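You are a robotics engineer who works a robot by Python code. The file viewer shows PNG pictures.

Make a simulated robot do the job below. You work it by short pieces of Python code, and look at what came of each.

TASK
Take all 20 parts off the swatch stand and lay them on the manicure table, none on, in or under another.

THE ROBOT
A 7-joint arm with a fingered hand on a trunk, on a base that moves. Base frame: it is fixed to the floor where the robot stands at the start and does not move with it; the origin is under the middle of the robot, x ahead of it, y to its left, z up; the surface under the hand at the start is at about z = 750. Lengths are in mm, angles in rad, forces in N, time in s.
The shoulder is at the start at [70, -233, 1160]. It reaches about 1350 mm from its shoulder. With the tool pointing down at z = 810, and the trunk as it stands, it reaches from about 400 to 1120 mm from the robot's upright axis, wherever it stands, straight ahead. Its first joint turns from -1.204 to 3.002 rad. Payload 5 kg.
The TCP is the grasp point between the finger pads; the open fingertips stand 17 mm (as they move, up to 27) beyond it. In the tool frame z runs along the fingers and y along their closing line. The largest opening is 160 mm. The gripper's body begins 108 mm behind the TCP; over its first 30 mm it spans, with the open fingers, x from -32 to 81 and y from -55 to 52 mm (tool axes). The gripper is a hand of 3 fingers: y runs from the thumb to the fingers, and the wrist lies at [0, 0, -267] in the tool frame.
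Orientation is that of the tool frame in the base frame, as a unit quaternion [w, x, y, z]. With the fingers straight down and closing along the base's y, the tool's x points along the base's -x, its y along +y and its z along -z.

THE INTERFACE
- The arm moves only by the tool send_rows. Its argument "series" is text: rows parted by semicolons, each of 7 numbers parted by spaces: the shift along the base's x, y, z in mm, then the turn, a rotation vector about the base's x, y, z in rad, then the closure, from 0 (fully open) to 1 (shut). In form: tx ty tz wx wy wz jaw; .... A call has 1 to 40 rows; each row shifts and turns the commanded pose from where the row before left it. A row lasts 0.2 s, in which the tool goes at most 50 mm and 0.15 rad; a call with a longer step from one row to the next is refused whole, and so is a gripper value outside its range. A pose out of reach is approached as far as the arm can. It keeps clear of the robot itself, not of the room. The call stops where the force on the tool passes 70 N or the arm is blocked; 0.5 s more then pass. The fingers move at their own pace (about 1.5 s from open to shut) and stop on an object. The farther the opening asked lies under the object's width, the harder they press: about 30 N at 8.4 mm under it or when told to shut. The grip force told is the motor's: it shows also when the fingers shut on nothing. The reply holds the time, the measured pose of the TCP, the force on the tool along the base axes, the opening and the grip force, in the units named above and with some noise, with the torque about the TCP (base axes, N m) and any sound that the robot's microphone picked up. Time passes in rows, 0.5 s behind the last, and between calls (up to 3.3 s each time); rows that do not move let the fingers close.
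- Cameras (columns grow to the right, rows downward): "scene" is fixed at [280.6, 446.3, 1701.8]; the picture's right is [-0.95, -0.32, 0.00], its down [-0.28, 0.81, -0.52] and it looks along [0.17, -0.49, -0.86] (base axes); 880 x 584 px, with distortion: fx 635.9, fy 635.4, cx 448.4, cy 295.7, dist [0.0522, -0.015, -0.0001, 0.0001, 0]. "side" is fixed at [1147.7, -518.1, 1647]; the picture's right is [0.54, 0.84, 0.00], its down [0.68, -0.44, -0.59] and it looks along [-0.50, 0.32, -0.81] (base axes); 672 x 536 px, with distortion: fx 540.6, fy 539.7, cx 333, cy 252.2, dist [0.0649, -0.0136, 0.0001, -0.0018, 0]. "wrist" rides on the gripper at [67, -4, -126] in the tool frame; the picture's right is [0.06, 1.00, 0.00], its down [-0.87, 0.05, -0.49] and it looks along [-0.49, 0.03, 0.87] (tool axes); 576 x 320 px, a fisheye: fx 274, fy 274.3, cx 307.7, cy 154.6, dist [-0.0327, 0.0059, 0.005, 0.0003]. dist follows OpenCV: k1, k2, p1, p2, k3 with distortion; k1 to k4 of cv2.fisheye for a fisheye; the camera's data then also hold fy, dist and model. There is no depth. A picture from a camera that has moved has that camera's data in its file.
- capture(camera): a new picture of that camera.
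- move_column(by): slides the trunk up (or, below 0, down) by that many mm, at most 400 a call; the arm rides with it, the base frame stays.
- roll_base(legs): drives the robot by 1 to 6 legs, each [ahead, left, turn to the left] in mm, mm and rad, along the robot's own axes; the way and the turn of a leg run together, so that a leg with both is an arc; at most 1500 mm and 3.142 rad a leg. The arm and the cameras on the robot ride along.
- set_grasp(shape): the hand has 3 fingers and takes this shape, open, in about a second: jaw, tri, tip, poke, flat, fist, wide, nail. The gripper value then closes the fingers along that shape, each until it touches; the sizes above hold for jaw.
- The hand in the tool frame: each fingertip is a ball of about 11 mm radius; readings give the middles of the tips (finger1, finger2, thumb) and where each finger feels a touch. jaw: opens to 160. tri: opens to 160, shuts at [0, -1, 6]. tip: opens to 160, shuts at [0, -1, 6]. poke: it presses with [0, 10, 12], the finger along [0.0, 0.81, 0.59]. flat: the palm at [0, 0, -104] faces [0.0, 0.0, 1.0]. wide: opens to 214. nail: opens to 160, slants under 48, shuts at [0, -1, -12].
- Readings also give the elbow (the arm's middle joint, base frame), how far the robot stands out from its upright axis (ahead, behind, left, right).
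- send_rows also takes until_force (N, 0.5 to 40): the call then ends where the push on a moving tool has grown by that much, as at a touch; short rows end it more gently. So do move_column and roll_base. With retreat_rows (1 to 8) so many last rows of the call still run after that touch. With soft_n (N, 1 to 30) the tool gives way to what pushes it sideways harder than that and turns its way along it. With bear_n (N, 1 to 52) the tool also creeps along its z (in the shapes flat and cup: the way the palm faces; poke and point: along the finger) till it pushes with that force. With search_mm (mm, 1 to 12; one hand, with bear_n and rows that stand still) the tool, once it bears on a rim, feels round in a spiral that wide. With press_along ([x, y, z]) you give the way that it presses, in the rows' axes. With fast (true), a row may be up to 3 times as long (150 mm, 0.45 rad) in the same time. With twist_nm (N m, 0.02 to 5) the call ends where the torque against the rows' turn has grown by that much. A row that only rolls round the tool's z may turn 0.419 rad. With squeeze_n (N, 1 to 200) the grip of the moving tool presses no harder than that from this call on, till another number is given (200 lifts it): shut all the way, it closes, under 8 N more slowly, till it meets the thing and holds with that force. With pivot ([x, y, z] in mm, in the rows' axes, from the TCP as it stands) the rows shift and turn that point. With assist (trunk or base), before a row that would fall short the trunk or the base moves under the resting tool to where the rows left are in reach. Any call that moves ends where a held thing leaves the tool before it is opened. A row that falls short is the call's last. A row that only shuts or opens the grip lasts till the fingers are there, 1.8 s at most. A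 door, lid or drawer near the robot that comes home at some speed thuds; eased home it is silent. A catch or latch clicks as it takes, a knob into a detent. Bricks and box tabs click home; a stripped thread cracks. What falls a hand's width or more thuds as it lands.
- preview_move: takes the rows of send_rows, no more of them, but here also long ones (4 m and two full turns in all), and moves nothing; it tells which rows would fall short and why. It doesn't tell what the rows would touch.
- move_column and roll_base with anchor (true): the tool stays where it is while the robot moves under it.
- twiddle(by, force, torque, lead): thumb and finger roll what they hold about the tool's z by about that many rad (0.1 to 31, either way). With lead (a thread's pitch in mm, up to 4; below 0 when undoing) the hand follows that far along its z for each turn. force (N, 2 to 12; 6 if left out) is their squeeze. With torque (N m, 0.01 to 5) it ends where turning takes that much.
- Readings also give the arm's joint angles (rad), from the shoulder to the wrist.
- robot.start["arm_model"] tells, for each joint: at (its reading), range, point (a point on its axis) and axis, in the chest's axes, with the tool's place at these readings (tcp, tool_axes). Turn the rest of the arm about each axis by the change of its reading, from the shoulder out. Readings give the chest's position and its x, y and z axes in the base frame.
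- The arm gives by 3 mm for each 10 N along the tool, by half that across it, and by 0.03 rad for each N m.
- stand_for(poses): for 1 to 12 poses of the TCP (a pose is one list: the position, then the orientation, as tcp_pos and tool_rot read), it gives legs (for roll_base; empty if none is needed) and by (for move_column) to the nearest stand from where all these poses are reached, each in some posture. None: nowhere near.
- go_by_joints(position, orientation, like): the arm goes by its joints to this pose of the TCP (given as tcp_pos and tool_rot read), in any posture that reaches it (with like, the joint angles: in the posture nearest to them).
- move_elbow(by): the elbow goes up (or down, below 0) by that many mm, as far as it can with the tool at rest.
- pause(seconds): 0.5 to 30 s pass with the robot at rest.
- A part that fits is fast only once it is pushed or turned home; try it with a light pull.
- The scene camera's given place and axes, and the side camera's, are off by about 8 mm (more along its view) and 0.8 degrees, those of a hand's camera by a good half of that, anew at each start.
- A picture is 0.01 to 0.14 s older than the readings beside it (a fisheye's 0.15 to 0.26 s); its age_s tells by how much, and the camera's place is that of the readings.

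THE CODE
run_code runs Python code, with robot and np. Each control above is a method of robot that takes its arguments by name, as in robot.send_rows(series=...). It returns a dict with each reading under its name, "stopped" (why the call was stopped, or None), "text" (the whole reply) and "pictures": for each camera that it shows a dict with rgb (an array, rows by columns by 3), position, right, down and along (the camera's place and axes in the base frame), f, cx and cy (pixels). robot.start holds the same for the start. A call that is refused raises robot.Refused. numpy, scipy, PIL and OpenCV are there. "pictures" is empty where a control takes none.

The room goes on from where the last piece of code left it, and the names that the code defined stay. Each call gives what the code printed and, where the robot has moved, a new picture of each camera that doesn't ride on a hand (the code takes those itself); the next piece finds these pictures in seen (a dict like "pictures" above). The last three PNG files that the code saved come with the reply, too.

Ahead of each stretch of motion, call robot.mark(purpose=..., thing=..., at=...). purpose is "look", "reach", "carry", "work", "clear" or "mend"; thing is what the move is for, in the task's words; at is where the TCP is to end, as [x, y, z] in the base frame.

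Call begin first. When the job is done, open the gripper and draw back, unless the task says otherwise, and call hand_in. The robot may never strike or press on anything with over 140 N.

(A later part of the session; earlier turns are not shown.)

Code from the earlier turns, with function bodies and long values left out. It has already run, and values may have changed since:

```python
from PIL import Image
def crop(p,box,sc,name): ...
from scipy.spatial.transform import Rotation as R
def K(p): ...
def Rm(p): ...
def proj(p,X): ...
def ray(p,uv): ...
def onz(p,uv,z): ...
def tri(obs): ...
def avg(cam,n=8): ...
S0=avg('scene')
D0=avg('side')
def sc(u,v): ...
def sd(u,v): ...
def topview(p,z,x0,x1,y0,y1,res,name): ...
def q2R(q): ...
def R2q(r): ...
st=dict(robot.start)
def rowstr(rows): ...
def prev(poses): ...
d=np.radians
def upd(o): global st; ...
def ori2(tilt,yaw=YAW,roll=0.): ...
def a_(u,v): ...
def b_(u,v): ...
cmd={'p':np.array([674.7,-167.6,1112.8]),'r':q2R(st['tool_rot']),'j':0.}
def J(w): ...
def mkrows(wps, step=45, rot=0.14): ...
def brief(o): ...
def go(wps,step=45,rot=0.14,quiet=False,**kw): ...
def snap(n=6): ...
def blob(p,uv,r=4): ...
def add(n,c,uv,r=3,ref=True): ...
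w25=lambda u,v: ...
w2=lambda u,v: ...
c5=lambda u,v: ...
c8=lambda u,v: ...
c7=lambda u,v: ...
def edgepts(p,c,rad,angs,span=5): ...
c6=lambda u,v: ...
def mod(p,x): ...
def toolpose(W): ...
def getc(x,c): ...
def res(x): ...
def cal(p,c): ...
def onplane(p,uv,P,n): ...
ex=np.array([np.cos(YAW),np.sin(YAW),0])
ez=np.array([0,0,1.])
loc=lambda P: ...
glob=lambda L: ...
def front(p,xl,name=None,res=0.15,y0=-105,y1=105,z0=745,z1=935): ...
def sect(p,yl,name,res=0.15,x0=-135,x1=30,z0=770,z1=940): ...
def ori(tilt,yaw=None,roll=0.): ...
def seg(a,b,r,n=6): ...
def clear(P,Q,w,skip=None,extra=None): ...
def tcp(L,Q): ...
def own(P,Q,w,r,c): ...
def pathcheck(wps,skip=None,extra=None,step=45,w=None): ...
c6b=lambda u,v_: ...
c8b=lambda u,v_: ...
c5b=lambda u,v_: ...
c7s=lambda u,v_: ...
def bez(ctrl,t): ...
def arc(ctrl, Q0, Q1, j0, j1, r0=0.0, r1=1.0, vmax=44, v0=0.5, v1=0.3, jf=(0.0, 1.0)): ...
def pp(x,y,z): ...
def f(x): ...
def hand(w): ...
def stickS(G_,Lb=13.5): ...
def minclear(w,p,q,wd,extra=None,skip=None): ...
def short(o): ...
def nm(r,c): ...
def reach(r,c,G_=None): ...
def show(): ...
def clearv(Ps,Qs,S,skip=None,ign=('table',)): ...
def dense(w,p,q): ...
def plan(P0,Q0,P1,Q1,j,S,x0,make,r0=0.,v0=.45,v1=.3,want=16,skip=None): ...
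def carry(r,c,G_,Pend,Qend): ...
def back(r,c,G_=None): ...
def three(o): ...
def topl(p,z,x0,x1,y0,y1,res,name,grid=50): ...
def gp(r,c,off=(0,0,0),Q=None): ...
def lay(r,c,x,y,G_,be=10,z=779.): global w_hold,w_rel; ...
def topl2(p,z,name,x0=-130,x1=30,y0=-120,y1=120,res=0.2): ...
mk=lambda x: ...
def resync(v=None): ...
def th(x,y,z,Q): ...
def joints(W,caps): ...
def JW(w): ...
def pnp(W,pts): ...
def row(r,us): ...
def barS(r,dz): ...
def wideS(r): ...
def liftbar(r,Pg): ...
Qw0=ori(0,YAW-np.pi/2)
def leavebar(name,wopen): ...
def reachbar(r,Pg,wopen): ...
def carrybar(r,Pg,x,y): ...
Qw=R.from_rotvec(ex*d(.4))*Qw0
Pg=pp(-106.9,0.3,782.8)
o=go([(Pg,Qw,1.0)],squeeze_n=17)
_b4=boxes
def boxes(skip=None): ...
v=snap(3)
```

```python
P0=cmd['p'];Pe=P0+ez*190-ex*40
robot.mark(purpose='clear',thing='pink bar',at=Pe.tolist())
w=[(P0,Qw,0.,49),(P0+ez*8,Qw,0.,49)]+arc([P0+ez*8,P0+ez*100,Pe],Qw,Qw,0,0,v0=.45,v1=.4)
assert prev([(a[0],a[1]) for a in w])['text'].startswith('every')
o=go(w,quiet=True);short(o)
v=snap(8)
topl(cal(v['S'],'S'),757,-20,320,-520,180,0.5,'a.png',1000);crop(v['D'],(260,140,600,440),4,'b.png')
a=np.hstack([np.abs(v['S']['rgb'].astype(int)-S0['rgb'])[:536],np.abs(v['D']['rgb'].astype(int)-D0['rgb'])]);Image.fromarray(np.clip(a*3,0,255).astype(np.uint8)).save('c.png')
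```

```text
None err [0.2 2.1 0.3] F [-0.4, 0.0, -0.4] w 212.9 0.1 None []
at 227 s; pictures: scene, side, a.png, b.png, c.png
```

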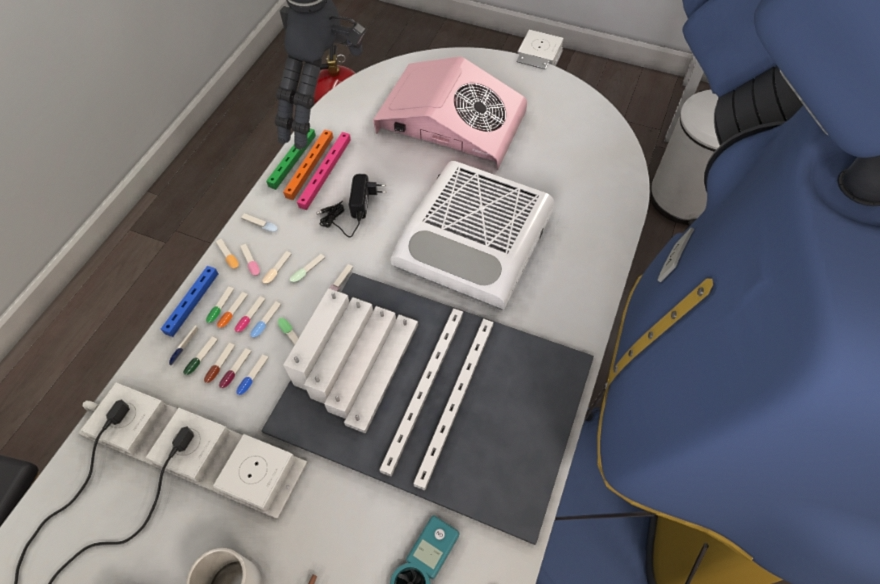

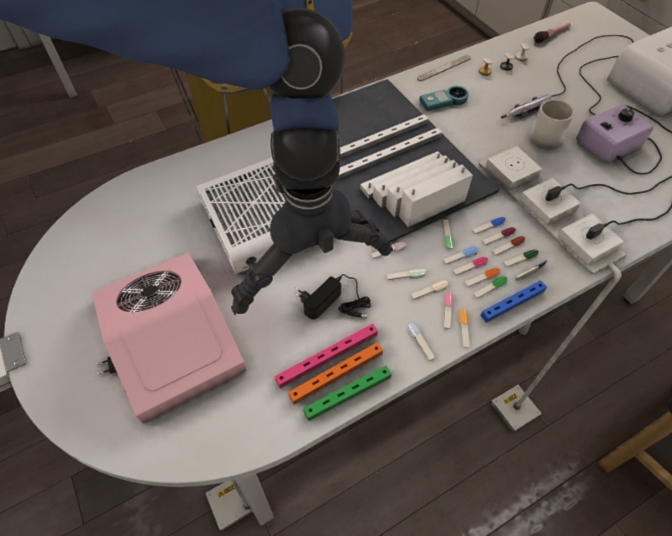

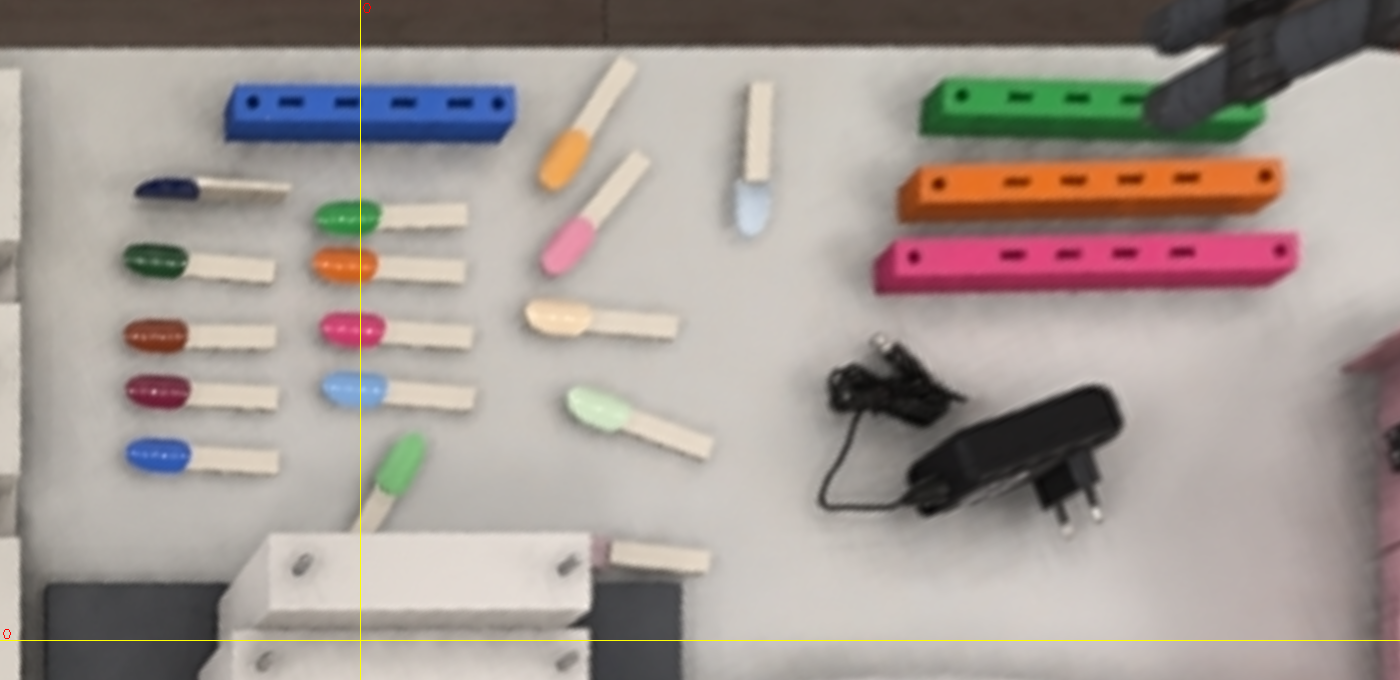

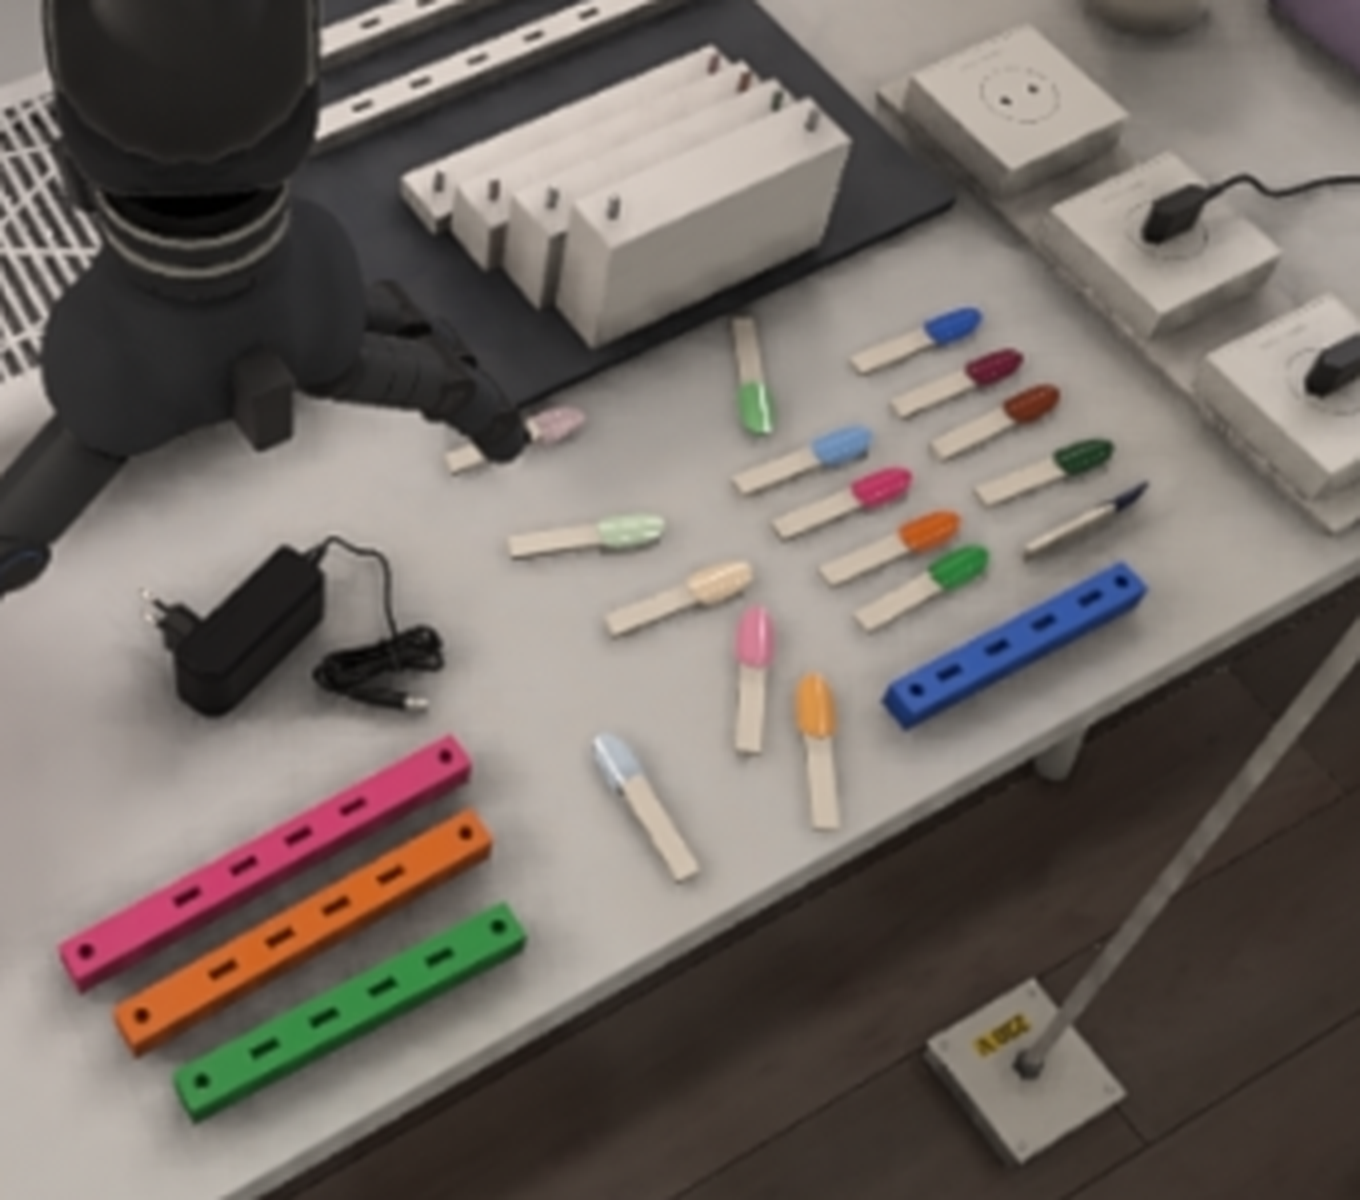

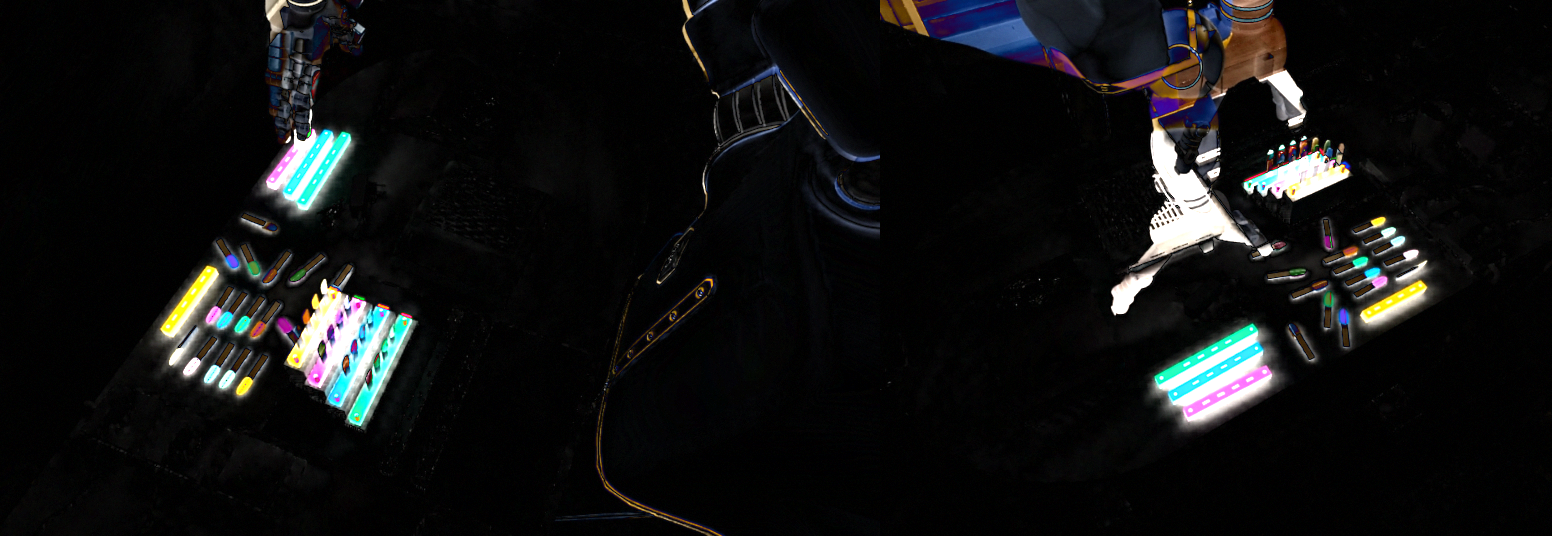

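Request:
hand_in()

```text
Handed in.
```

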